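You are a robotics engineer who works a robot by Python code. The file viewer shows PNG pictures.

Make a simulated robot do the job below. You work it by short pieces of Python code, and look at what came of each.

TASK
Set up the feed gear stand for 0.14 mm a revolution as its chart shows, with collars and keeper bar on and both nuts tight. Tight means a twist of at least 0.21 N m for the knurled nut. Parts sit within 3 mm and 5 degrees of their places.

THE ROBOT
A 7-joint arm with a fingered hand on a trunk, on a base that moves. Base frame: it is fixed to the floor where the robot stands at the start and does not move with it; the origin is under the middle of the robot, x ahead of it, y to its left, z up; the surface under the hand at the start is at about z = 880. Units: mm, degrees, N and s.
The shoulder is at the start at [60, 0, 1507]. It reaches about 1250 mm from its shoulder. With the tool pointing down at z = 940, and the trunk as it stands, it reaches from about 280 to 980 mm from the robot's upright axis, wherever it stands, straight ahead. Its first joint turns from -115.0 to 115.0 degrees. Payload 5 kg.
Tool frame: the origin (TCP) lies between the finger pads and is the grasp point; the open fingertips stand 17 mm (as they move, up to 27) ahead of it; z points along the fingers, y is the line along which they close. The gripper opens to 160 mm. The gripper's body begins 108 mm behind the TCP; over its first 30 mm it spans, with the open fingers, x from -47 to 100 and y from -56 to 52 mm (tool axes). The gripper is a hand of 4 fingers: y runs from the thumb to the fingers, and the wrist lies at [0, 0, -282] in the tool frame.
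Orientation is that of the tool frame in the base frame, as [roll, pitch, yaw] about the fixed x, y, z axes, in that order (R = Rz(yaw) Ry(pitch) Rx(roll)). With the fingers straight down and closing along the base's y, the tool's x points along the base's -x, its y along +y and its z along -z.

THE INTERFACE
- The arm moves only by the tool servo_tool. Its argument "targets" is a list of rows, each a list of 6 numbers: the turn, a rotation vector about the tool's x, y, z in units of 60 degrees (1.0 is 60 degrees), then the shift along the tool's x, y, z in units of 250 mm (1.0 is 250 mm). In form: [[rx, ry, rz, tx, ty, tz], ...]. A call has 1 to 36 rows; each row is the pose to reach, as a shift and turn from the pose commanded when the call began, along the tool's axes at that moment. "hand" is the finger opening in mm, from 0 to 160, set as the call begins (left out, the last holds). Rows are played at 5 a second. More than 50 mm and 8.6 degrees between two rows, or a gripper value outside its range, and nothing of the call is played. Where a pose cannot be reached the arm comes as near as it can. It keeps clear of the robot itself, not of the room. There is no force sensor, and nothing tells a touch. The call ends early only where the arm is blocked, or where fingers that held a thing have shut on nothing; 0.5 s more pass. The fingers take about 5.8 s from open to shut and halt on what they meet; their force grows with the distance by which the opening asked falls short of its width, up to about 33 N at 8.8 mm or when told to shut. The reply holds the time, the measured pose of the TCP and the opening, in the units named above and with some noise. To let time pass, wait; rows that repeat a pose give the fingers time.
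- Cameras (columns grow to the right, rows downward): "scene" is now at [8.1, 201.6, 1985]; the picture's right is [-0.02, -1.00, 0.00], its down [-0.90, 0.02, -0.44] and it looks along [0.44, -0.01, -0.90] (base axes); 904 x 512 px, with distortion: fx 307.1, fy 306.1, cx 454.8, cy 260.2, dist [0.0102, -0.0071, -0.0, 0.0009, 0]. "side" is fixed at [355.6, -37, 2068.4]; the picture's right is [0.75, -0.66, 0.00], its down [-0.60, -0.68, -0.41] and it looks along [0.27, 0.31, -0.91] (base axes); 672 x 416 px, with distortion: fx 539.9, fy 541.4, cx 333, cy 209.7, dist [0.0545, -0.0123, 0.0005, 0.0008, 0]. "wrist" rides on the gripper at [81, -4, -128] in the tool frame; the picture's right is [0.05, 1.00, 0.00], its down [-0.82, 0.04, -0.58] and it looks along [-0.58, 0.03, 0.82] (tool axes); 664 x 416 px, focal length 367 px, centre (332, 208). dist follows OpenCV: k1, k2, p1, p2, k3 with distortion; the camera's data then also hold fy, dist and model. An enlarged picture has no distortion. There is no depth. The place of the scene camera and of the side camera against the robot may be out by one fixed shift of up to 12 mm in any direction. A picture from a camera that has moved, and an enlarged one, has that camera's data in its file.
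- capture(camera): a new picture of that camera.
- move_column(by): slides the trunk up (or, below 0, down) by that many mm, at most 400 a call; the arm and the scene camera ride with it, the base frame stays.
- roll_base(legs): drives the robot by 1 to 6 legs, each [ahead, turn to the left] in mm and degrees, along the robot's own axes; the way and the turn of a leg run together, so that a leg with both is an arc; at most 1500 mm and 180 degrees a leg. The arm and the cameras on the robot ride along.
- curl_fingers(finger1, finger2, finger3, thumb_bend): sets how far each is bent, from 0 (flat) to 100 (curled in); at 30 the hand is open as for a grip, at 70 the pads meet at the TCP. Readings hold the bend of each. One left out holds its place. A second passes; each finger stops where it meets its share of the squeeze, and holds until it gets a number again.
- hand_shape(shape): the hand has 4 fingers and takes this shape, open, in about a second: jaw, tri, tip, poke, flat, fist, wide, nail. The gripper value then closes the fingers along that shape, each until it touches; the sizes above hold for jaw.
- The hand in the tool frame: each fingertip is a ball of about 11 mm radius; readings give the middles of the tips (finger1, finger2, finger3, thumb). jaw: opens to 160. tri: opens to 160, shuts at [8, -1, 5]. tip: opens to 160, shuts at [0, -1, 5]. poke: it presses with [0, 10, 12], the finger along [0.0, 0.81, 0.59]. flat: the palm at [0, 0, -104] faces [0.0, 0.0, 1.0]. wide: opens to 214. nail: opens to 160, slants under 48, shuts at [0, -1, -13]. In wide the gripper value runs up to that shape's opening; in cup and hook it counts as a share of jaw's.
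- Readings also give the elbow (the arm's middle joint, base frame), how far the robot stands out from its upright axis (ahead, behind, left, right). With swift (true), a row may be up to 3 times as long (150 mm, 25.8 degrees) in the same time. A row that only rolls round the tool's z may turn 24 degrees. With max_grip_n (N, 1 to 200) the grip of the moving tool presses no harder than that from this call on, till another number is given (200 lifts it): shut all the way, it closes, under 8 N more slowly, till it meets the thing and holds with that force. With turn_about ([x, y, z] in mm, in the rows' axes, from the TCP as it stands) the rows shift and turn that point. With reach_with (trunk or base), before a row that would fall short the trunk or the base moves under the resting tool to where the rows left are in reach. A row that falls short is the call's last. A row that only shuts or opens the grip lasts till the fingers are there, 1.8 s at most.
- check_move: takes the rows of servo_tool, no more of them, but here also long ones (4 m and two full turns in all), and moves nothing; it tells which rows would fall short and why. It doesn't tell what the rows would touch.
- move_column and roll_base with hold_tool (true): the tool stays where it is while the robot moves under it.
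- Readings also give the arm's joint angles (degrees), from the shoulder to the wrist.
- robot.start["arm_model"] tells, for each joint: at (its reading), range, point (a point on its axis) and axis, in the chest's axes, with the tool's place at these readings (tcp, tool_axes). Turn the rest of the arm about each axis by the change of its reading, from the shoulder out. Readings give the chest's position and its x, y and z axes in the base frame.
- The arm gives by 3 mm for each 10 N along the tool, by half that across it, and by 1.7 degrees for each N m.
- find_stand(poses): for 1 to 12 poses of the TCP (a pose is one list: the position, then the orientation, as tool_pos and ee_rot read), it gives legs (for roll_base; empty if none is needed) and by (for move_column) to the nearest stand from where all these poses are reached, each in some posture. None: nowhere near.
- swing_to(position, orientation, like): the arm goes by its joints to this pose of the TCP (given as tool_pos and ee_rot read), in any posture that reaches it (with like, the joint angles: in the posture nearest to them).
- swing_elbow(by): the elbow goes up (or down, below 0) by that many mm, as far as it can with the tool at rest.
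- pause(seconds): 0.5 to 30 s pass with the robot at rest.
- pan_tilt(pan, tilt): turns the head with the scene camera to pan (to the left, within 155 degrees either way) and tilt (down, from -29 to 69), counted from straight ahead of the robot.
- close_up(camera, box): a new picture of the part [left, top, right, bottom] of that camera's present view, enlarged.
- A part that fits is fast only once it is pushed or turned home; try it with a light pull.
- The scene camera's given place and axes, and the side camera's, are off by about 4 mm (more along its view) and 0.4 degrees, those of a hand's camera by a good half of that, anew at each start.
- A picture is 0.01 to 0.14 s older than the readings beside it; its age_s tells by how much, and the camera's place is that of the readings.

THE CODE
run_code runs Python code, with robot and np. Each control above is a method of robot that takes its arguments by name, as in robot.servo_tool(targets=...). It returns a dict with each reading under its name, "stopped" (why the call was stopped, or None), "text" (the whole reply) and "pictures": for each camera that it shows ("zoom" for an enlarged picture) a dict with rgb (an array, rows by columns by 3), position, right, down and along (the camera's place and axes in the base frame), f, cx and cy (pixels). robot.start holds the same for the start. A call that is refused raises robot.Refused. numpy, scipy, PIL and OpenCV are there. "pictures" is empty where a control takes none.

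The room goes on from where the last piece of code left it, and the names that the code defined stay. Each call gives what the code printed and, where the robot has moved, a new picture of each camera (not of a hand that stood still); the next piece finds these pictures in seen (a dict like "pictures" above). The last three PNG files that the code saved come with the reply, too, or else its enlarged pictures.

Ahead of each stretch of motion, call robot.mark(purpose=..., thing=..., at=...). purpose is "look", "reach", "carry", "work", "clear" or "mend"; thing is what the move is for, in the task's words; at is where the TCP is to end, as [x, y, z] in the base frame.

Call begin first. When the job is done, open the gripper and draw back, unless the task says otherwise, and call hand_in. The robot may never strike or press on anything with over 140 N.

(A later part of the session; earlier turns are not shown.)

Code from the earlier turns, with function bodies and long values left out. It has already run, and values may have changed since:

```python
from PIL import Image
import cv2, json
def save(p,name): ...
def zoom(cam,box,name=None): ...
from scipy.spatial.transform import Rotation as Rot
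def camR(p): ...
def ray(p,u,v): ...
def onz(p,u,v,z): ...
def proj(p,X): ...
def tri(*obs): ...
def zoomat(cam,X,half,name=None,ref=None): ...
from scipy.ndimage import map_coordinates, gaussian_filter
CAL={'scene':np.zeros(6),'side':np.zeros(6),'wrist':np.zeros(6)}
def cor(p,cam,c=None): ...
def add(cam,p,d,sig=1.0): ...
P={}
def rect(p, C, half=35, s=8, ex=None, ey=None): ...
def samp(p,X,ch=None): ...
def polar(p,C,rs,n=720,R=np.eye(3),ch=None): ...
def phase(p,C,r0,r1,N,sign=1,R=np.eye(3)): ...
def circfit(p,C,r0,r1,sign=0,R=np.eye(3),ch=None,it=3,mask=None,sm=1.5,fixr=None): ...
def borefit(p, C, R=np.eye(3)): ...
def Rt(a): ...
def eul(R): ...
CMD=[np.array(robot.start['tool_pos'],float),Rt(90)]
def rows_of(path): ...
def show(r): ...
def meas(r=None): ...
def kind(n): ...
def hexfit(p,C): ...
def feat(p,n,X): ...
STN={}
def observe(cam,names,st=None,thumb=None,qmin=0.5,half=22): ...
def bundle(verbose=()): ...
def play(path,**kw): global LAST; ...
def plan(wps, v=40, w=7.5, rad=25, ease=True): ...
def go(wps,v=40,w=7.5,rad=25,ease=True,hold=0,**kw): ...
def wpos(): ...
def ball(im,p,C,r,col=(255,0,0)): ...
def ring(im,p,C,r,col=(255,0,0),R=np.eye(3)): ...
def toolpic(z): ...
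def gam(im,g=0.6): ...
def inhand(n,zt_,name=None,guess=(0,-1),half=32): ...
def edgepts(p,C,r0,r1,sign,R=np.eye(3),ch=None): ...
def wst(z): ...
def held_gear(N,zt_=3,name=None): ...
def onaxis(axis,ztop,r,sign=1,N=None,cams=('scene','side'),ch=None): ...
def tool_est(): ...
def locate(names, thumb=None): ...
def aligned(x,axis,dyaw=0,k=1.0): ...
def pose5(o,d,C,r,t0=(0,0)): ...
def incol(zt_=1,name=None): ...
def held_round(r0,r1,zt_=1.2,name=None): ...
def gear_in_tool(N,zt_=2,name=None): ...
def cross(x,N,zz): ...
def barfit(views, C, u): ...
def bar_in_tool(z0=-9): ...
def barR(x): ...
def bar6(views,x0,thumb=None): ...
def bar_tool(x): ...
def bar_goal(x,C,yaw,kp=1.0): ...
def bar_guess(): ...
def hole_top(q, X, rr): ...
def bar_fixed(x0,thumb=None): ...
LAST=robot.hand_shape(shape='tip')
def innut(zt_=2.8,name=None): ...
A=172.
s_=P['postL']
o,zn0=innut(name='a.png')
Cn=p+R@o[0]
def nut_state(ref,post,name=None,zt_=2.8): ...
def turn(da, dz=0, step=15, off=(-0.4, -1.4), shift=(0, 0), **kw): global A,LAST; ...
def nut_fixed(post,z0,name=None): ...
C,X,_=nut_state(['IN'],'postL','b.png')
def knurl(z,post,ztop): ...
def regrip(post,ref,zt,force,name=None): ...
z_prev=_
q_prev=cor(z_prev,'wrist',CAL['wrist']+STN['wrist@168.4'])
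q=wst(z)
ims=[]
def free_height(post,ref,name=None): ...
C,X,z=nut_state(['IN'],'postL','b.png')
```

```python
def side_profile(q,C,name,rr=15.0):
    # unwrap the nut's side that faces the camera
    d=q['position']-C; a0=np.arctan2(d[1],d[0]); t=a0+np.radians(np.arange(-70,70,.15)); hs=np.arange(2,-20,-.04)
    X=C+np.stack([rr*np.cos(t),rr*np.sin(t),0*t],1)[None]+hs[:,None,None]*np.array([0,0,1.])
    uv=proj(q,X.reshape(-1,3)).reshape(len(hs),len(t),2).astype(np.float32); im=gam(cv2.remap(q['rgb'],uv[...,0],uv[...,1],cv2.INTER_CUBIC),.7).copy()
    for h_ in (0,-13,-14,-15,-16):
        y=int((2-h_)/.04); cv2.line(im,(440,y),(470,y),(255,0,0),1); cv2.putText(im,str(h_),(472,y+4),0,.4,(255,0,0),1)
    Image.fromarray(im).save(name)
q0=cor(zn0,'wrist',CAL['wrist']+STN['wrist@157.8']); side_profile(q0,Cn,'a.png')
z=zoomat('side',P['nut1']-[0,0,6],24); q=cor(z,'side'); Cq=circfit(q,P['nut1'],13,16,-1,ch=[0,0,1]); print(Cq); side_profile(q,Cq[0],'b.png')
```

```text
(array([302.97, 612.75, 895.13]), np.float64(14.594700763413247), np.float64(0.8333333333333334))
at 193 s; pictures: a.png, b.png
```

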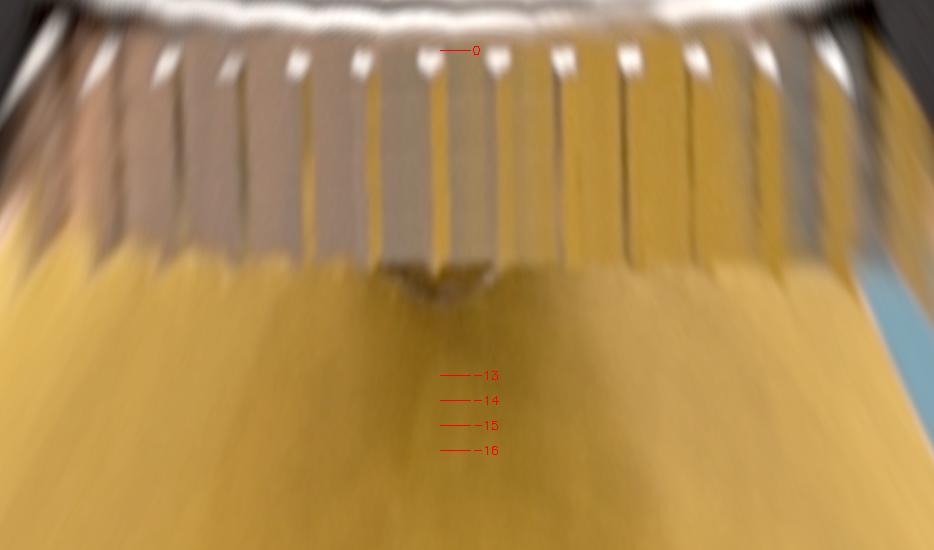

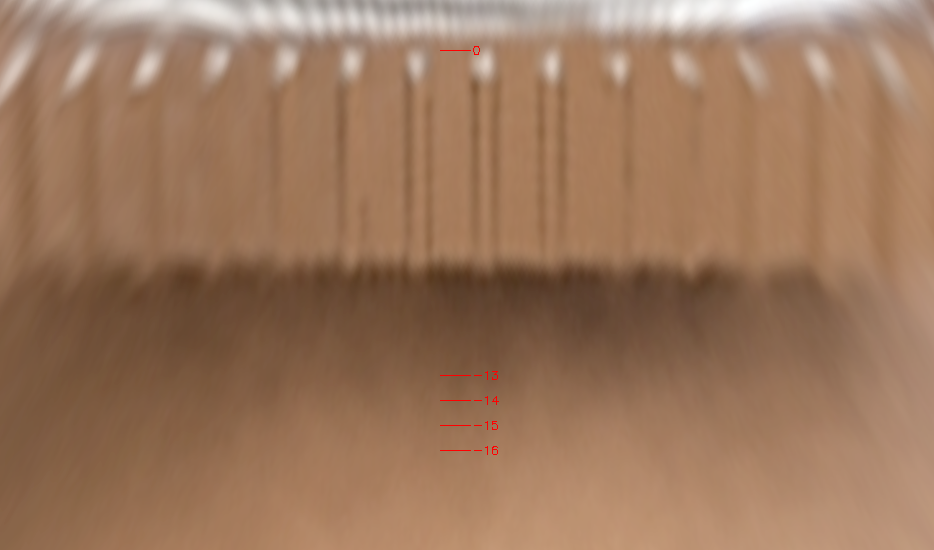

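```python
turn(390,step=24,dz=.4,hand=43)
regrip('postL',['IN'],965.7,8)
turn(-405,dz=-.5,step=22)
C,X,z=nut_state(['IN'],'postL','b.png'); knurl(z,'postL',X[2])
```

```text
t 195.6 A 220.0 pos [526.5 293.8 965.7] err [-19.16 -26.26  -0.3 ] rot err [  0.88   3.37 109.95] gap 36.2 bend [2.0, 61.0, 2.0, 61.0] tips [-0.1, 28.7, 5.1] [0.2, -32.8, 4.2] j [-47.2, 53.0, -17.4, 115.3, 41.1, 20.9, 26.5] ["joints allow a turn about the tool's z of: [170.0, -290.0]"]
STOPPED stopped in row 8: the arm was blocked; the commanded pose is now the measured one
IN [ 0.47 -0.9 ] 3.54 0.88
station [-0.67 -0.52  0.1   0.   -0.   -0.  ] res [ 0.01 -0.02]
tool est - cmd [-20.33 -26.61   1.41] [  0.84   3.46 109.82]
shift [15.95 21.13 -0.3 ]
t 197.2 pos [500.8 301.5 967. ] err [-60.81 -39.69   1.3 ] rot err [  0.66   3.23 109.86] gap 1.2 tips [0.4, 12.2, 6.0] [0.3, -12.2, 4.0] j7 27.2
IN [0.19 0.8 ] 3.53 0.81
station [ 0.02  0.68  0.1  -0.   -0.    0.  ] res [0.01 0.01]
tool est - cmd [-62.64 -41.34   2.61] [  0.66   3.35 109.72]
nut in tool [-0.92  0.58  2.8 ] 4.97 0.27
nut (nominal depth) [-47.44 -22.1  965.55]  if on axis: top z 1025.82 side [-27.16  14.89]
knurl N 49 world 7.24 tool 7.24 0.7
Traceback (most recent call last):
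  File "code74", line 4, in <module>
    turn(-405,dz=-.5,step=22)
    ~~~~^^^^^^^^^^^^^^^^^^^^^
  File "code68", line 15, in turn
    r=robot.servo_tool(targets=rows,**kw); LAST=r; A+=da; CMD[0],CMD[1]=path[-1]
Refused: 6.75 is not a number from -6.66667 to 6.66667
at 197 s; pictures: scene, wrist, side, 902_zoom.png, 906_zoom.png, 909_zoom.png
```

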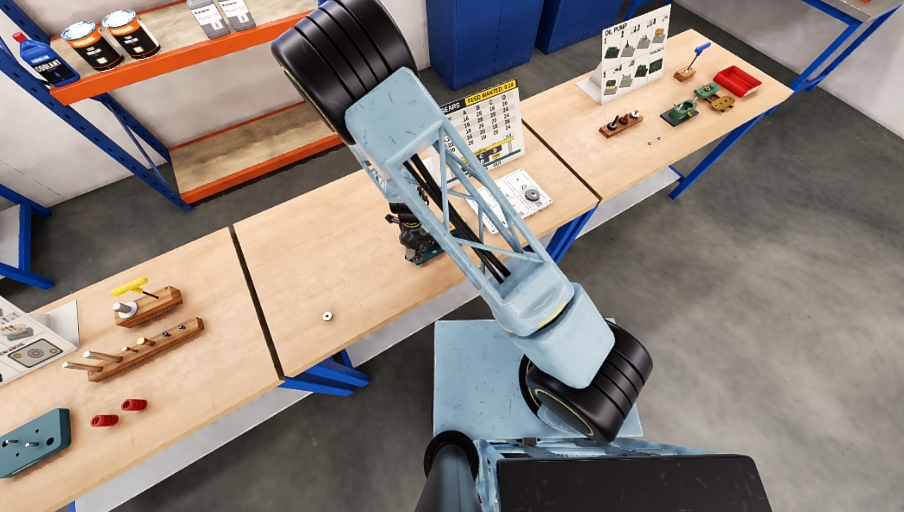

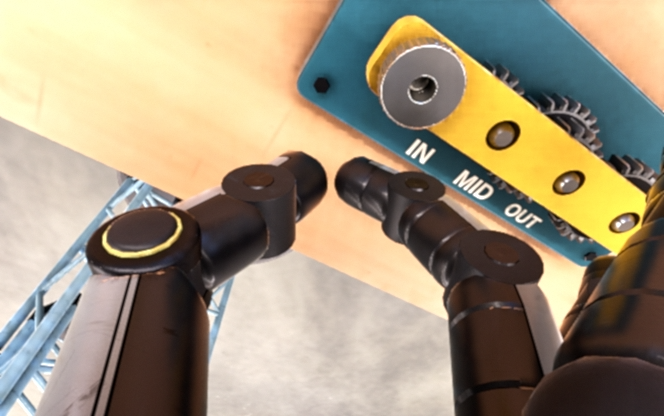

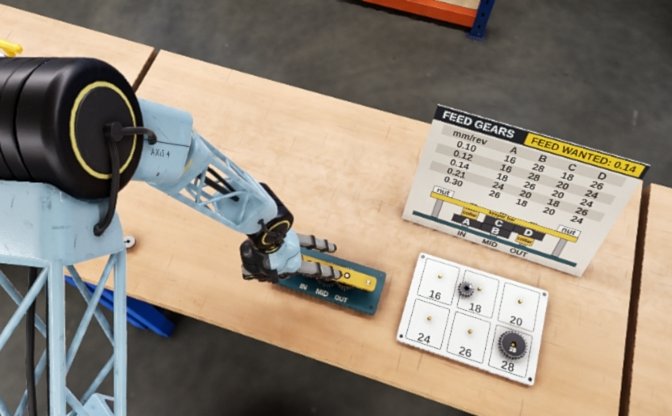

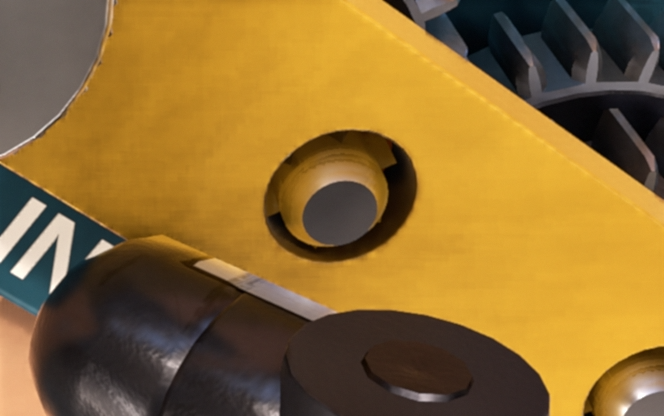

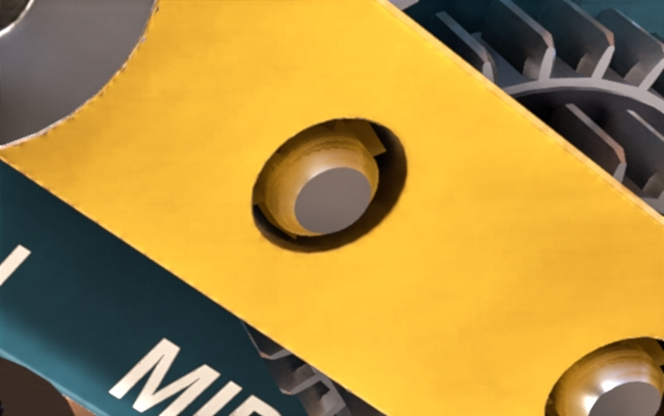

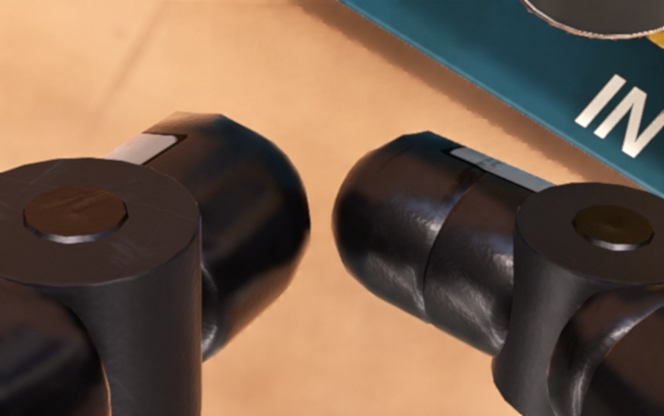

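```python
CMD[0],CMD[1]=meas(); show(LAST)
locate(['IN','MID','OUT']); p,R=tool_est()
z=zoomat('wrist',[s_[0],s_[1],960],32,'a.png'); q=wst(z); C,r_,ql=circfit(q,[s_[0],s_[1],963.6],13,16,0,ch=[1,0,-1]); print(C,r_,ql)
d=C-q['position']; print(C+d*((s_-C)[:2]@d[:2])/(d[:2]@d[:2]))
m=P['MID']; xb=bar6([('wrist',wst,['h2','h3','h4'])],[m[0],m[1],947.4,0,0,-60])
zoom('wrist',[300,0,664,280],'b.png'); zoomat('side',m,90,'c.png')
for n in ['b3','postR','b2']: print(n,feat(cor(zoomat('side',P[n],22),'side'),n,P[n])[0]-P[n])
```

```text
{'stopped': None, 'time': 197.2, 'tool_pos': [500.8, 301.5, 967.0], 'ee_rot': [-179.2, 2.7, 59.9], 'finger_gap': 1.2, 'bend': [2.0, 69.0, 2.0, 70.0], 'fingertips': [[29.9, 125.9, -15.0], [0.4, 12.2, 6.0], [-30.2, 123.8, -15.4], [0.3, -12.2, 4.0]], 'joint angles': [-48.4, 51.9, -16.1, 118.0, 42.0, 18.6, 27.2], 'chest position': [-0.3, -0.2, 1406.6]}
IN [0.19 0.79] 3.53 0.81
MID [0.19 0.68] 3.51 0.91
OUT [0.21 0.61] 3.51 0.88
station [ 0.26  0.55  0.6  -0.   -0.   -0.  ] res [ 0.02  0.06 -0.01 -0.   -0.01 -0.04]
tool est - cmd [-1.72 -1.93  0.83] [-0.08  0.06 -0.13]
[546.07 320.88 963.6 ] 14.758939549104046 0.5055555555555555
[546.08 320.74 963.28]
bar [592.83 241.59 947.48   0.34   0.   -59.93] med 0.018 [('wrist', 'h2', 7.2, 1.0), ('wrist', 'h3', 7.2, 1.0), ('wrist', 'h4', 7.18, 0.99)]
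b3 [-0.14 -0.21  0.  ]
postR [-0.01 -0.01  0.  ]
b2 [ 0.01 -0.    0.  ]
at 197 s; pictures: a.png, b.png, c.png
```

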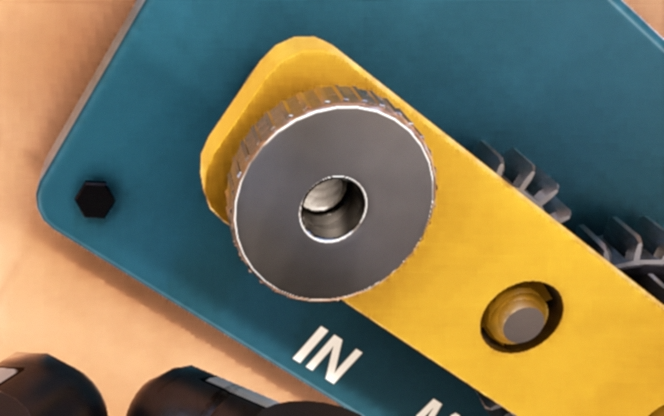

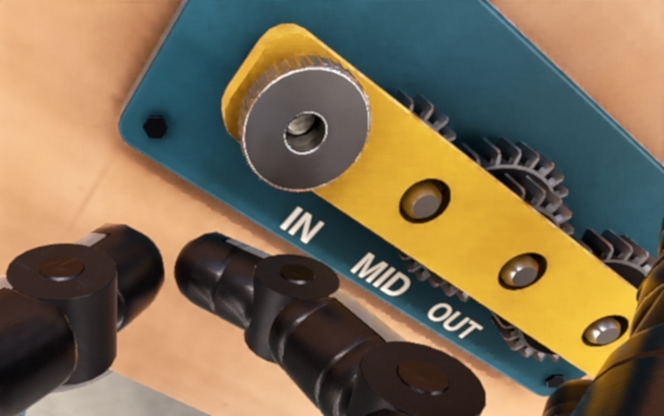

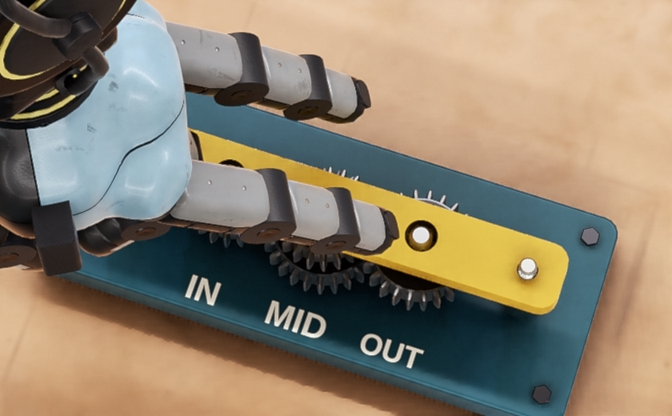

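```python
class Halt(Exception): pass
def send(rows,end,**kw):
    global LAST
    r=robot.servo_tool(targets=rows,**kw); LAST=r; p,R=meas(r)
    if r['stopped']:
        CMD[0],CMD[1]=p,R; print(r['text']); raise Halt(r['stopped'])
    CMD[0],CMD[1]=np.array(end[0],float),end[1]
    print('t',r['time'],'pos',p,'err',p-CMD[0],'rot err',np.degrees(Rot.from_matrix(R@CMD[1].T).as_rotvec()),'gap',r['finger_gap'],'bend',r['bend'],'tips',r['fingertips'][1],r['fingertips'][3],'j7',r['joint angles'][6])
    return r
def play(path,**kw): return send(rows_of(path),path[-1],**kw)
TILT=2.0
def RT(a,t=None): return Rt(a)@Rot.from_euler('x',-(TILT if t is None else t),degrees=True).as_matrix()
def turn(da,dz=0,step=8.5,off=(0,-1.4,5),hop=0,**kw):
    global A
    loc=np.array(off,float); p0,R0=CMD; c0=p0+R0@loc; m_=int(np.ceil(abs(da)/step))
    while True:
        i=np.arange(m_); sp=np.minimum(1,np.minimum((i+1)/2,(m_-i)/2.))
        if sp.sum()*step>=abs(da): break
        m_+=1
    s=np.cumsum(sp)/sp.sum(); path=[]; rows=[]; ax=R0.T@[0,0,1.]
    for k in s:
        R=Rot.from_euler('z',da*k,degrees=True).as_matrix()@R0; up=hop*min(1,abs(da)*k/30,abs(da)*(1-k)/30)
        pp=c0+[0,0,dz*k+up]-R@loc; path.append((pp,R)); rows.append(list(map(float,ax*da*k/60))+list(map(float,R0.T@(pp-p0)/250)))
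    r=send(rows,path[-1],**kw); A+=da; print('A',A); return r
robot.mark(purpose='mend',thing='first knurled nut, grip anew',at=[546.3,320.8,967])
A=65.; e=p-CMD[0]; pt=np.array([s_[0],s_[1],0])-RT(A)@[0,-1.4,5]*[1,1,0]-e*[1,1,0]
go([(CMD[0]+[-4,0,30],RT(-18)),(pt+[0,0,998],RT(55)),(pt+[0,0,974],RT(A))],v=14,w=8,rad=12,hand=44)
locate(['IN','MID','OUT','postR']); p,R=tool_est(); print(p+R@[0,-1.4,5]-s_)
```

```text
t 200.9 pos [549.7 323.5 973.2] err [ 1.12 -0.31 -0.8 ] rot err [-0.14  0.18  0.1 ] gap 42.1 bend [2.0, 59.0, 2.0, 60.0] tips [0.0, 32.4, 5.8] [-0.3, -34.7, 4.7] j7 -31.3
IN [ 1.49 -0.67] 3.59 0.96
MID [ 1.61 -0.83] 3.61 0.86
OUT [ 1.74 -0.98] 3.6 0.84
postR [-3.02  2.51] 3.07 0.5
station [ 0.42 -1.58 -2.17 -0.02 -0.01 -0.02] res [-0.1   0.16  0.18 -0.25  0.47 -0.65 -4.11  2.54]
tool est - cmd [-1.49  1.02  0.67] [-0.18  0.09  0.02]
[ 0.22  2.94 15.17]
at 201 s; pictures: scene, wrist, side, 936_zoom.png, 937_zoom.png, 938_zoom.png
```

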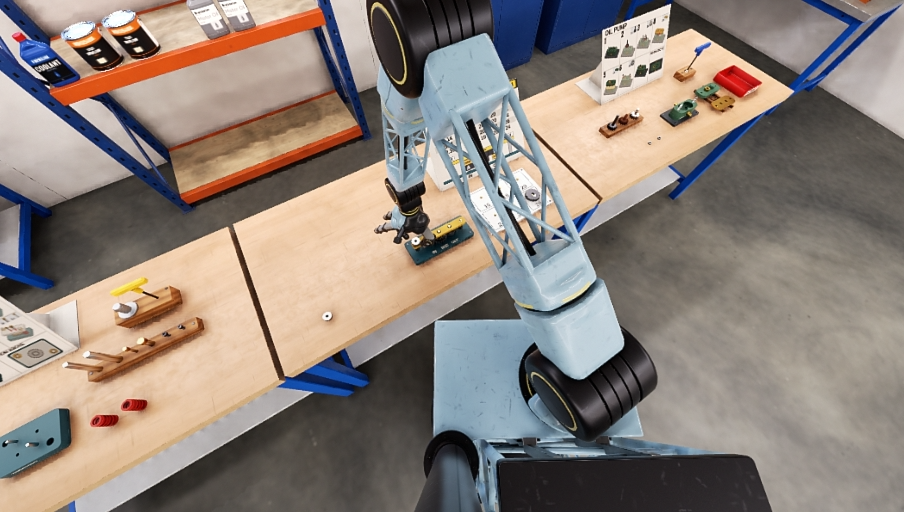

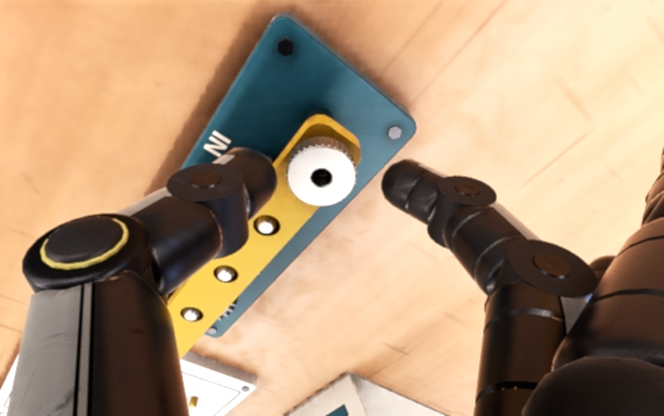

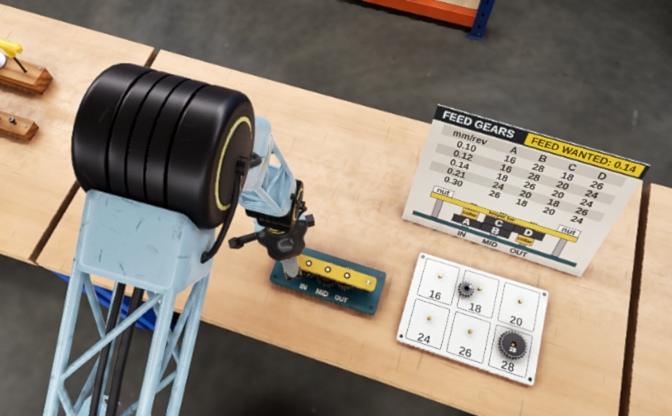

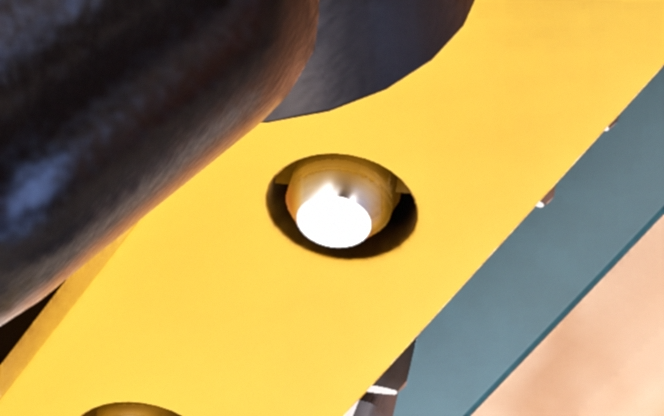

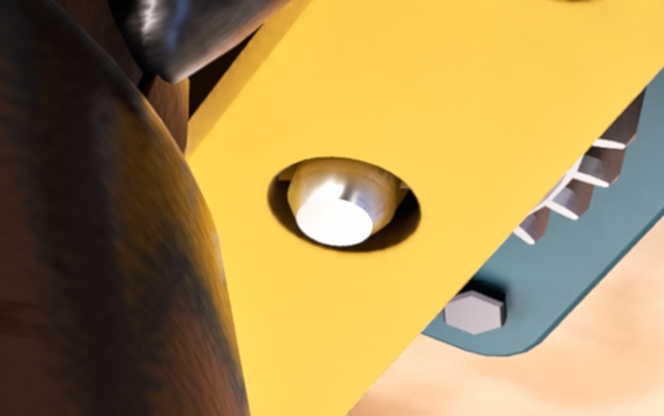

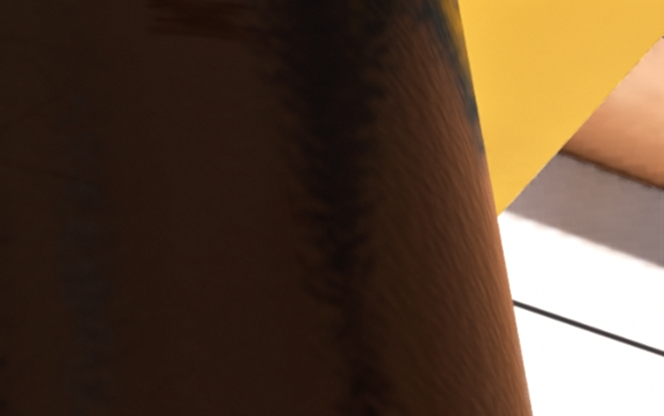

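```python
def settle(post,ref,zt,k=1.0):
    locate(ref); p,R=tool_est(); d=np.array([P[post][0],P[post][1],0])-(p+R@[0,-1.4,5]); d[2]=zt-p[2]; print('shift',d); return CMD[0]+d*k
tg=settle('postL',['IN','MID','OUT'],967.2)
go([(tg,CMD[1])],v=4,hand=38)
tg=settle('postL',['IN','MID','OUT'],967.2,.9)
play([(tg,CMD[1])]*4,hand=0,max_grip_n=8)
C,X,z=nut_state(['IN','MID','OUT'],'postL','a.png',3.6); knurl(z,'postL',X[2]); print(tool_est()[0])
zoomat('scene',s_,30,'b.png');
```

```text
IN [ 1.49 -0.67] 3.59 0.96
MID [ 1.61 -0.83] 3.6 0.87
OUT [ 1.74 -0.98] 3.6 0.83
station [-0.11 -1.26 -0.06  0.01 -0.    0.01] res [-0.01 -0.02  0.01 -0.01  0.02  0.02]
tool est - cmd [-0.33  0.06 -0.92] [-0.15  0.1   0.01]
shift [-1.38 -1.98 -5.88]
t 201.9 pos [546.3 322.3 968.4] err [-0.9   0.48  0.28] rot err [-0.27  0.13 -0.1 ] gap 38.0 bend [2.0, 61.0, 2.0, 61.0] tips [0.2, 29.2, 5.4] [-0.2, -32.6, 4.8] j7 -31.2
IN [ 0.29 -0.84] 3.62 0.96
MID [ 0.38 -1.12] 3.63 0.86
OUT [ 0.5  -1.42] 3.59 0.86
station [ 0.49 -0.38  0.8   0.01  0.01 -0.  ] res [ 0.03  0.04 -0.01  0.   -0.03 -0.06]
tool est - cmd [-0.41  1.16 -0.31] [-0.14  0.17 -0.08]
shift [ 0.09 -1.1  -0.61]
t 203.2 pos [547.9 321.  966.5] err [ 0.62  0.17 -1.07] rot err [-0.14  0.18  0.  ] gap 25.8 bend [11.0, 64.0, 11.0, 63.0] tips [-0.3, 22.3, 6.5] [1.1, -25.6, 4.2] j7 -31.3
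IN [ 0.95 -0.52] 3.62 0.61
MID [ 1.06 -0.67] 3.63 0.88
OUT [ 1.19 -0.82] 3.62 0.85
station [-0.02 -0.8   0.15  0.01 -0.    0.  ] res [-0.01 -0.01 -0.   -0.    0.03  0.01]
tool est - cmd [-0.2   0.87 -0.6 ] [-0.19  0.12 -0.06]
nut in tool [ 0.29 -1.41  3.6 ] 4.67 0.86
nut (nominal depth) [ -0.09  -0.12 963.33]  if on axis: top z 963.27 side [-0.05 -0.13]
knurl N 35 world 4.39 tool 9.39 17.6
tool est - cmd [-0.2   0.87 -0.6 ] [-0.19  0.12 -0.06]
[547.07 321.7  966.98]
at 203 s; pictures: scene, wrist, side, a.png, b.png
```

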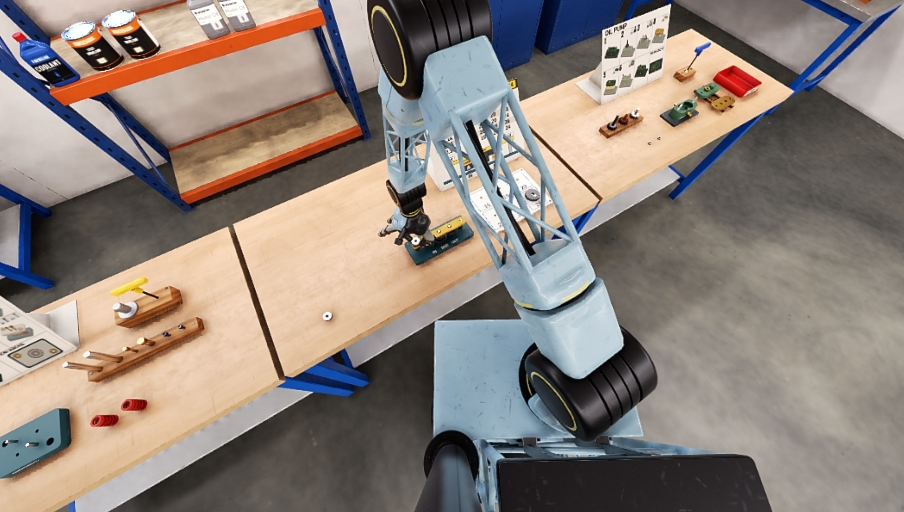

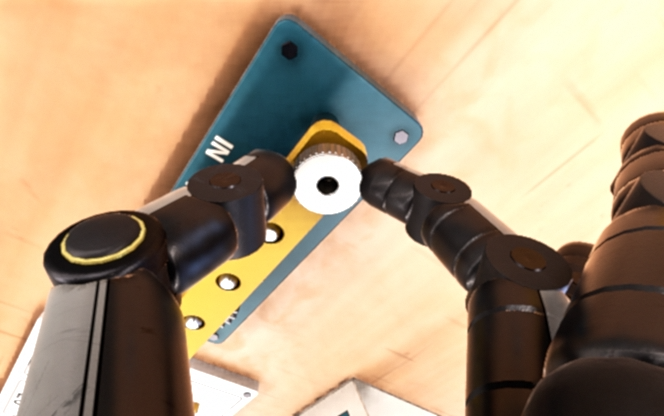

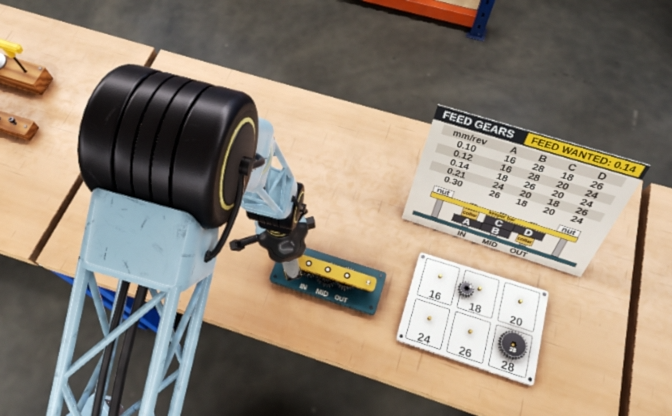

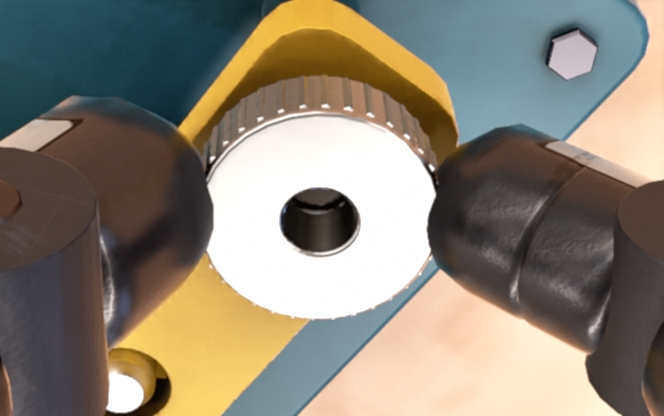

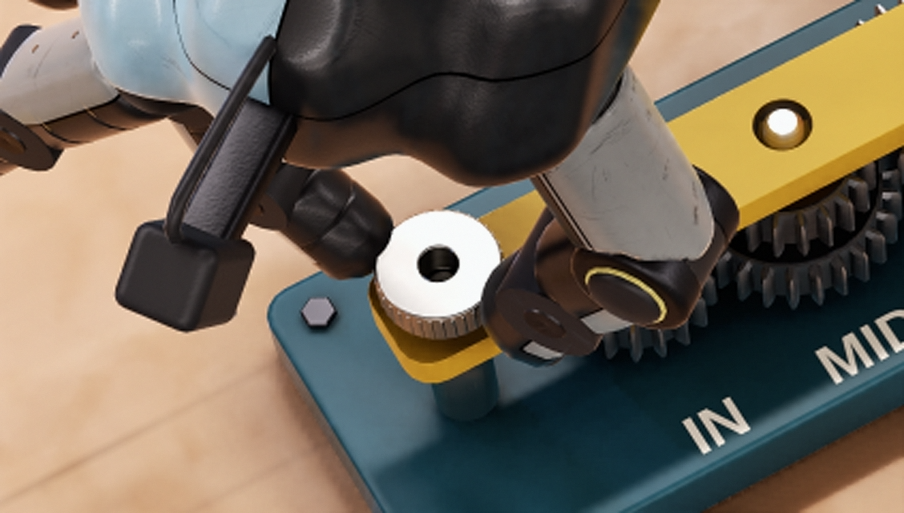

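```python
robot.mark(purpose='work',thing='first knurled nut, screw it down',at=[546.3,320.8,967])
turn(-72,dz=.2)
C,X,z=nut_state(['IN','MID','OUT'],'postL',None,3.6); knurl(z,'postL',X[2]); p,R=tool_est(); print(p)
if p[2]>966.3:
    turn(-173,dz=-.2)
    C,X,z=nut_state(['IN'],'postL','a.png',3.6); knurl(z,'postL',X[2])
```

```text
t 205.6 pos [548.8 320.7 967.1] err [ 0.82  1.13 -0.67] rot err [ 0.19 -0.12 -0.4 ] gap 25.8 bend [26.0, 64.0, 27.0, 63.0] tips [-0.3, 22.3, 6.5] [1.1, -25.6, 4.2] j7 12.9
A -7.0
IN [-0.11 -0.21] 3.56 0.77
MID [-0.29 -0.52] 3.65 0.78
OUT [-0.53 -0.62] 3.63 0.79
station [ 0.29 -0.26  0.12  0.01  0.01 -0.03] res [ 0.21  0.16  0.   -0.06 -0.25 -0.07]
tool est - cmd [-0.42  0.27 -1.52] [ 0.03 -0.   -0.38]
nut in tool [ 0.71 -1.03  3.6 ] 4.67 0.86
nut (nominal depth) [  0.41  -0.1  962.62]  if on axis: top z 962.75 side [ 0.41 -0.02]
knurl N 35 world 3.49 tool 0.49 11.5
tool est - cmd [-0.42  0.27 -1.52] [ 0.03 -0.   -0.38]
[547.56 319.84 966.25]
at 206 s; pictures: scene, wrist, side, 967_zoom.png, 968_zoom.png, 971_zoom.png
```

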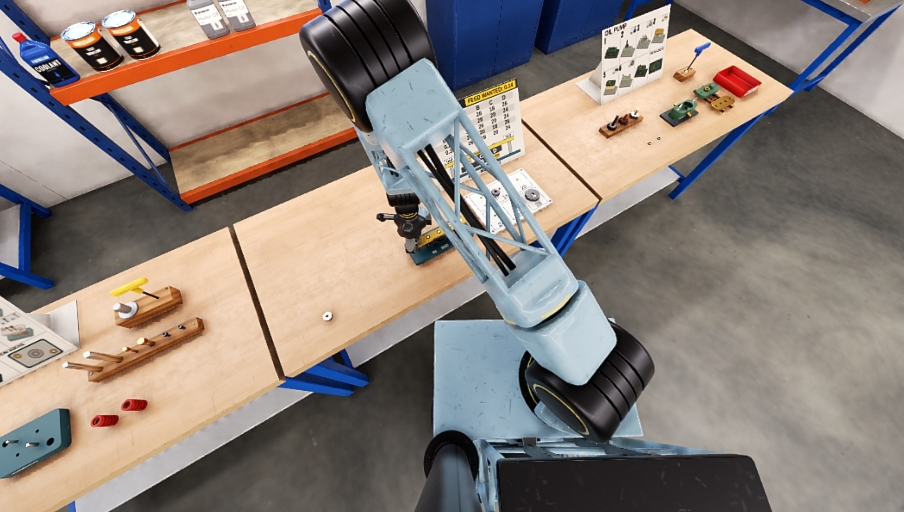

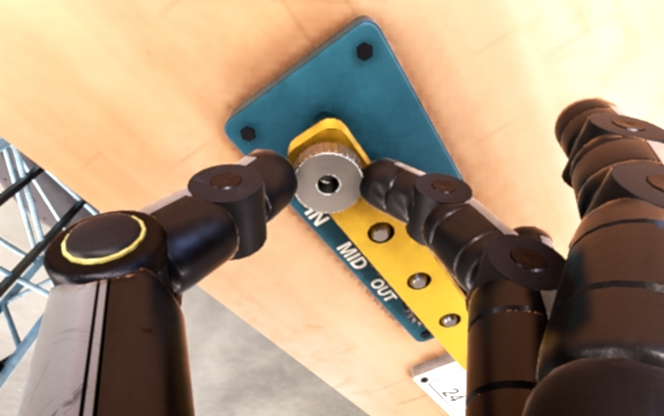

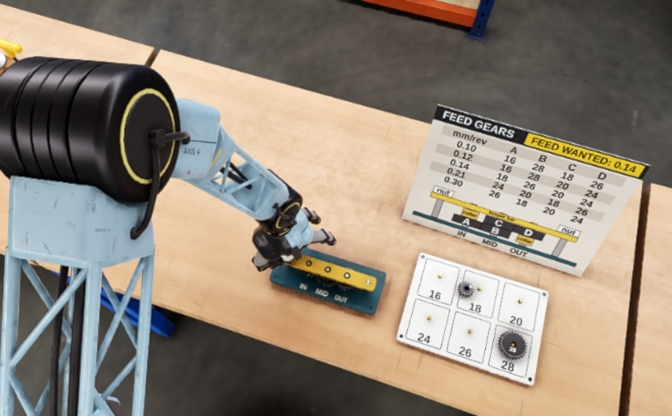

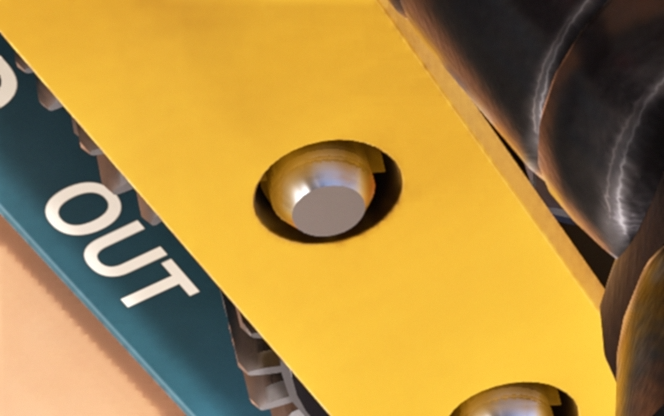

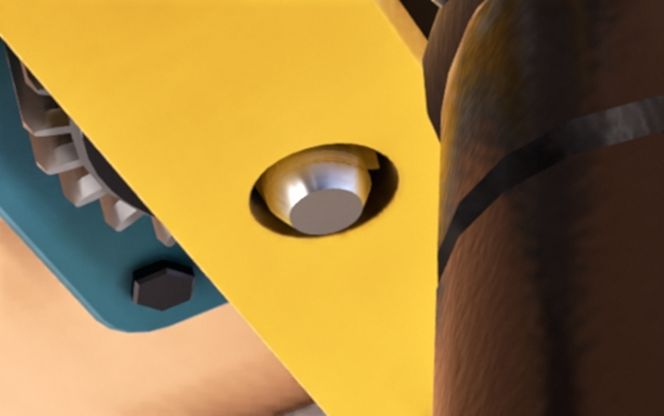

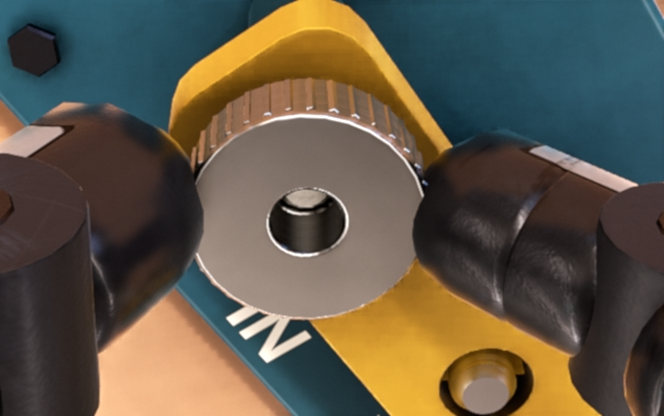

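```python
turn(-173,dz=0,hop=.9)
C,X,z=nut_state(['IN'],'postL','a.png',3.9); knurl(z,'postL',X[2])
```

```text
t 210.4 pos [543.4 321.3 965.7] err [-2.14  1.58 -2.07] rot err [-0.1  0.1 -0.3] gap 24.7 bend [27.0, 65.0, 27.0, 63.0] tips [0.1, 20.5, 6.2] [0.1, -27.2, 3.5] j7 155.1
A -180.0
IN [ 0.28 -0.2 ] 3.55 1.0
station [ 0.26  0.17  0.11 -0.    0.    0.  ] res [ 0.01 -0.01]
tool est - cmd [-1.55  0.81 -0.6 ] [ 0.08  0.06 -0.4 ]
nut in tool [ 0.16 -2.3   3.9 ] 4.68 0.97
nut (nominal depth) [ -0.2   -0.4  963.19]  if on axis: top z 962.57 side [-0.23 -0.02]
knurl N 35 world 1.14 tool 1.14 13.0
at 210 s; pictures: scene, wrist, side, a.png
```

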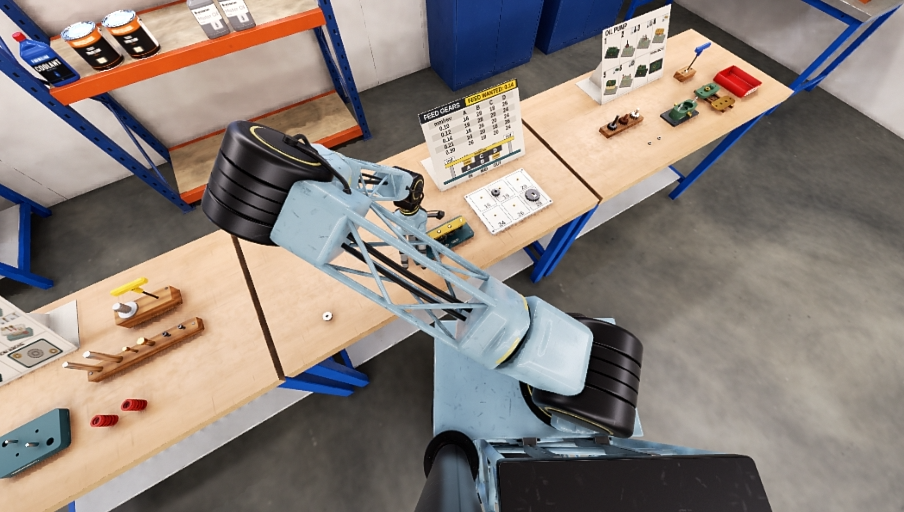

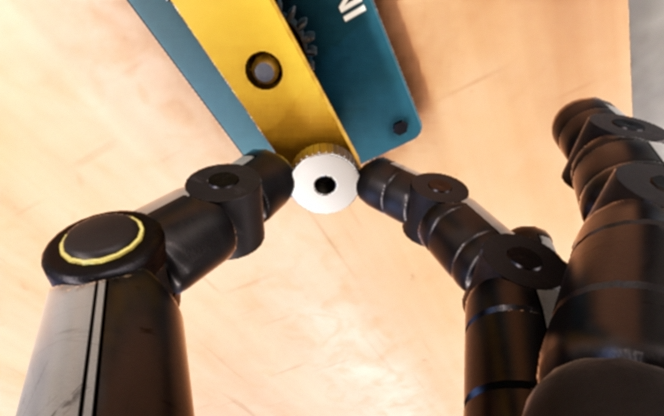

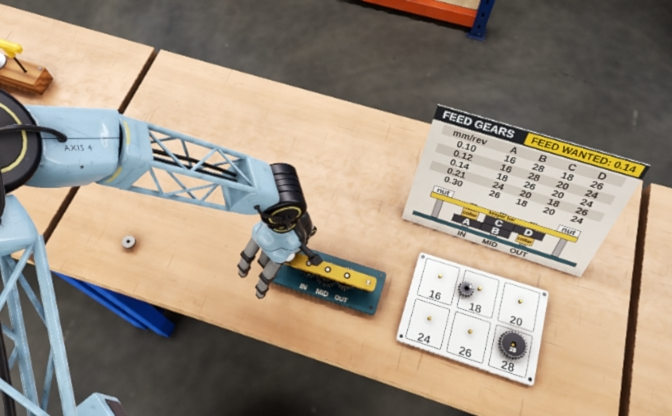

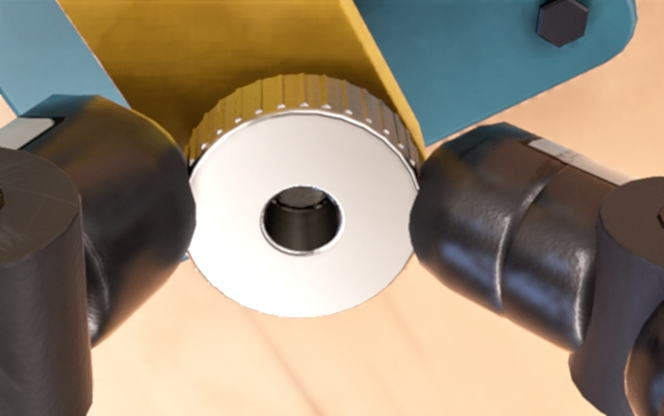

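```python
def firm(post,ref,Aperp,zt=964.2,force=24,half=21,name=None):
    play([tuple(CMD)],hand=38)
    print('-- open'); free_height(post,ref)
    turn(Aperp+half-A)
    tg=settle(post,ref,zt,.9)
    if abs(tg[2]-CMD[0][2])>1.2: play([((tg+CMD[0])/2,CMD[1]),(tg,CMD[1])])
    play([(tg,CMD[1])]*4,hand=0,max_grip_n=force)
    print('-- gripped'); C,X,z=nut_state(ref,post,None,1.8); knurl(z,post,X[2])
    turn(-2*half-1,step=6)
    print('-- turned'); C,X,z=nut_state(ref,post,name,1.8); knurl(z,post,X[2])
robot.mark(purpose='work',thing='first knurled nut, tighten it',at=[546.3,320.8,964])
firm('postL',['IN','MID'],-150,name='a.png')
```

```text
t 212.0 pos [545.  319.1 966.1] err [-0.54 -0.62 -1.67] rot err [-0.1 -0.1 -0.1] gap 38.3 bend [2.0, 61.0, 3.0, 60.0] tips [-0.2, 28.7, 5.8] [-0.6, -32.0, 4.1] j7 154.8
-- open
IN [ 0.54 -0.09] 3.52 1.0
station [ 0.5   0.06  0.11 -0.    0.    0.  ] res [ 0.01 -0.  ]
tool est - cmd [-1.85 -0.18 -0.81] [ 0.06 -0.06 -0.16]
nut in tool [-0.17 -2.76  2.8 ] 4.63 0.95
nut (nominal depth) [  0.01  -1.05 964.07]  if on axis: top z 962.39 side [-0.05 -0.  ]
knurl N 35 world 1.04 tool 1.04 14.6
outer (array([546.4 , 318.81, 965.5 ]), np.float64(14.282070272900196), np.float64(0.8277777777777777))
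t 213.9 pos [546.  318.5 966.9] err [ 0.01 -0.27 -0.87] rot err [-0.06 -0.08  0.1 ] gap 38.4 bend [2.0, 61.0, 2.0, 60.0] tips [-0.2, 28.7, 5.8] [-0.6, -32.0, 4.1] j7 108.7
A -129.0
IN [-0.2 -1.3] 3.49 1.0
station [-1.13  0.5   0.28 -0.   -0.01 -0.  ] res [-0.   -0.03]
tool est - cmd [-1.81 -0.11 -0.16] [-0.05 -0.08  0.02]
shift [ 1.39  1.16 -3.41]
t 214.6 pos [546.8 318.9 964.8] err [-0.44 -0.91  0.1 ] rot err [-0.   0.  -0.2] gap 38.4 bend [2.0, 61.0, 2.0, 60.0] tips [-0.2, 28.7, 5.8] [-0.6, -32.0, 4.1] j7 108.8
t 216.8 pos [547.3 319.2 964.4] err [ 0.06 -0.61 -0.3 ] rot err [-0.   0.  -0.2] gap 24.7 bend [19.0, 65.0, 21.0, 63.0] tips [-0.3, 20.9, 5.5] [-0.3, -26.0, 4.3] j7 108.8
-- gripped
IN [ 0.92 -0.29] 3.45 1.0
station [ 0.26  0.82  0.23 -0.    0.    0.  ] res [ 0.02 -0.01]
tool est - cmd [-1.98 -0.49 -1.45] [-0.11 -0.07 -0.12]
nut in tool [-0.64 -1.7   1.8 ] 4.69 0.86
nut (nominal depth) [ -0.55   0.23 961.39]  if on axis: top z 962.32 side [-0.07 -0.1 ]
knurl N 36 world 1.02 tool 0.02 7.3
t 219.1 pos [546.  321.3 962.6] err [-0.8   0.71 -2.1 ] rot err [-0.11  0.09 -0.2 ] gap 24.3 bend [26.0, 65.0, 27.0, 63.0] tips [-0.3, 20.9, 5.5] [-0.3, -26.0, 4.3] j7 147.8
A -172.0
-- turned
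IN [-0.75  0.32] 3.52 1.0
station [-0.66 -0.36 -0.22  0.   -0.   -0.  ] res [-0.02  0.01]
tool est - cmd [-1.86  0.11 -0.76] [-0.08  0.24 -0.25]
nut in tool [-0.14 -1.36  1.8 ] 4.7 0.99
nut (nominal depth) [ -0.14   0.25 962.09]  if on axis: top z 962.53 side [-0.08 -0.02]
knurl N 36 world 9.9 tool 1.9 15.6
at 219 s; pictures: scene, wrist, side, a.png
```

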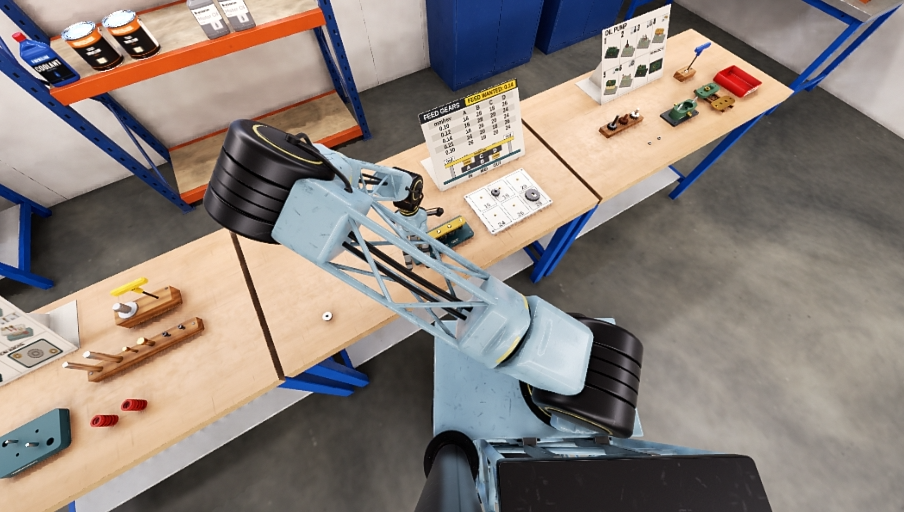

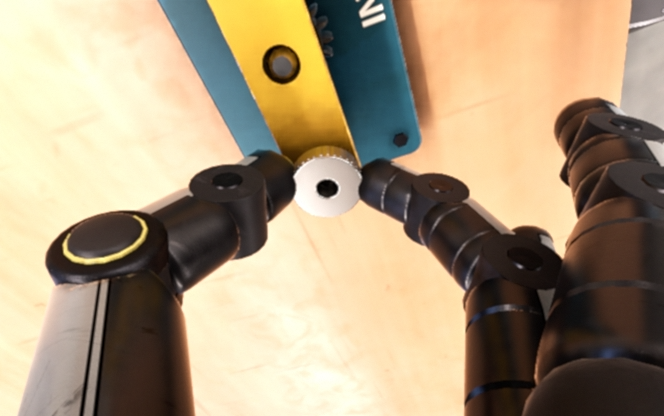

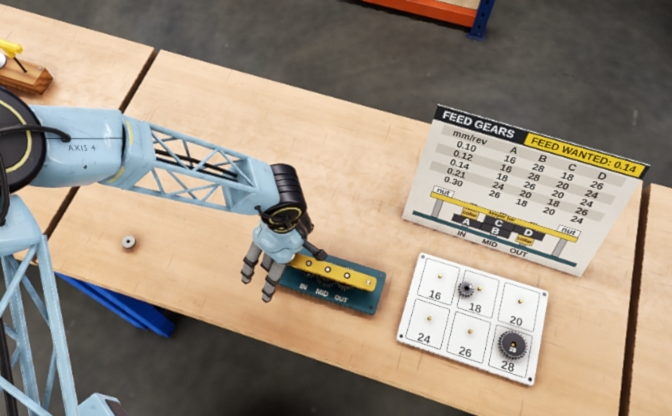

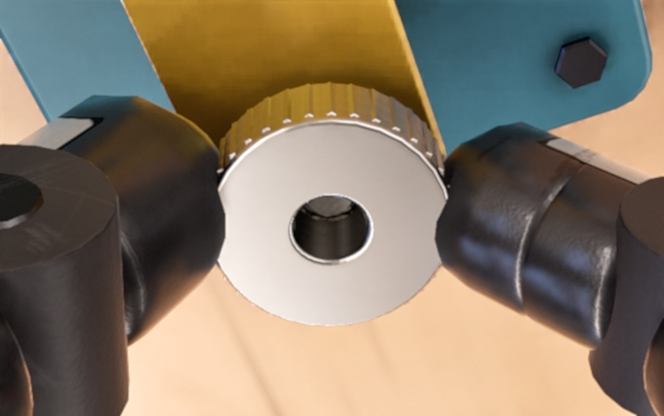

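```python
firm('postL',['IN','MID'],-150,zt=964.4,half=22,name='a.png')
```

```text
t 220.6 pos [546.4 321.6 964.2] err [-0.4   1.01 -0.5 ] rot err [-0.23  0.17 -0.  ] gap 39.0 bend [3.0, 61.0, 4.0, 60.0] tips [-0.3, 30.4, 5.7] [0.8, -31.7, 3.8] j7 147.9
-- open
IN [ 0.86 -0.46] 3.51 1.0
station [ 0.74  0.5   0.27 -0.    0.    0.  ] res [ 0.02 -0.01]
tool est - cmd [-1.82  0.59 -0.31] [-0.08  0.22 -0.13]
nut in tool [ 0.18 -1.29  2.8 ] 4.71 1.0
nut (nominal depth) [ -0.17   0.39 961.54]  if on axis: top z 962.22 side [-0.07 -0.02]
knurl N 36 world 9.88 tool 1.88 16.1
outer (array([546.73, 318.72, 965.5 ]), np.float64(14.250940767300152), np.float64(0.8111111111111111))
t 222.4 pos [547.6 320.4 963.1] err [ 0.34  0.6  -1.6 ] rot err [-0.36  0.03  0.1 ] gap 38.7 bend [1.0, 61.0, 2.0, 60.0] tips [-0.3, 30.4, 5.7] [0.8, -31.7, 3.8] j7 108.4
A -128.0
IN [ 0.16 -0.43] 3.47 1.0
station [-0.26  0.32  0.15 -0.   -0.   -0.  ] res [ 0.   -0.01]
tool est - cmd [-1.92 -0.14 -0.58] [-0.24  0.1   0.06]
shift [0.26 0.16 0.28]
t 225.0 pos [547.8 320.6 963. ] err [ 0.31  0.66 -1.95] rot err [-0.38  0.17 -0.1 ] gap 26.5 bend [25.0, 65.0, 25.0, 63.0] tips [-0.3, 21.6, 6.1] [0.3, -24.8, 3.0] j7 108.8
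-- gripped
IN [ 0.2  -0.43] 3.47 1.0
station [-0.24  0.35  0.16 -0.   -0.   -0.  ] res [ 0.   -0.01]
tool est - cmd [-1.89 -0.06 -0.9 ] [-0.27  0.14 -0.18]
nut in tool [-0.04 -1.13  1.8 ] 4.66 0.87
nut (nominal depth) [ -0.12  -0.03 962.21]  if on axis: top z 962.35 side [-0.05 -0.08]
knurl N 35 world 0.32 tool 8.32 7.6
t 227.0 pos [546.7 320.3 964.1] err [-0.33 -0.46 -0.85] rot err [-0.31  0.06  0.1 ] gap 26.4 bend [26.0, 65.0, 25.0, 63.0] tips [-0.3, 21.6, 6.1] [0.3, -24.8, 3.0] j7 148.8
A -173.0
-- turned
IN [ 1.14 -0.6 ] 3.5 1.0
station [ 1.    0.65  0.34 -0.    0.    0.  ] res [ 0.02 -0.01]
tool est - cmd [-1.71  0.17 -1.01] [-0.21  0.21 -0.07]
nut in tool [ 0.27 -1.1   1.8 ] 4.69 1.0
nut (nominal depth) [  0.03   0.02 962.1 ]  if on axis: top z 962.12 side [0.03 0.01]
knurl N 36 world 6.22 tool 9.22 13.7
at 227 s; pictures: scene, wrist, side, a.png
```

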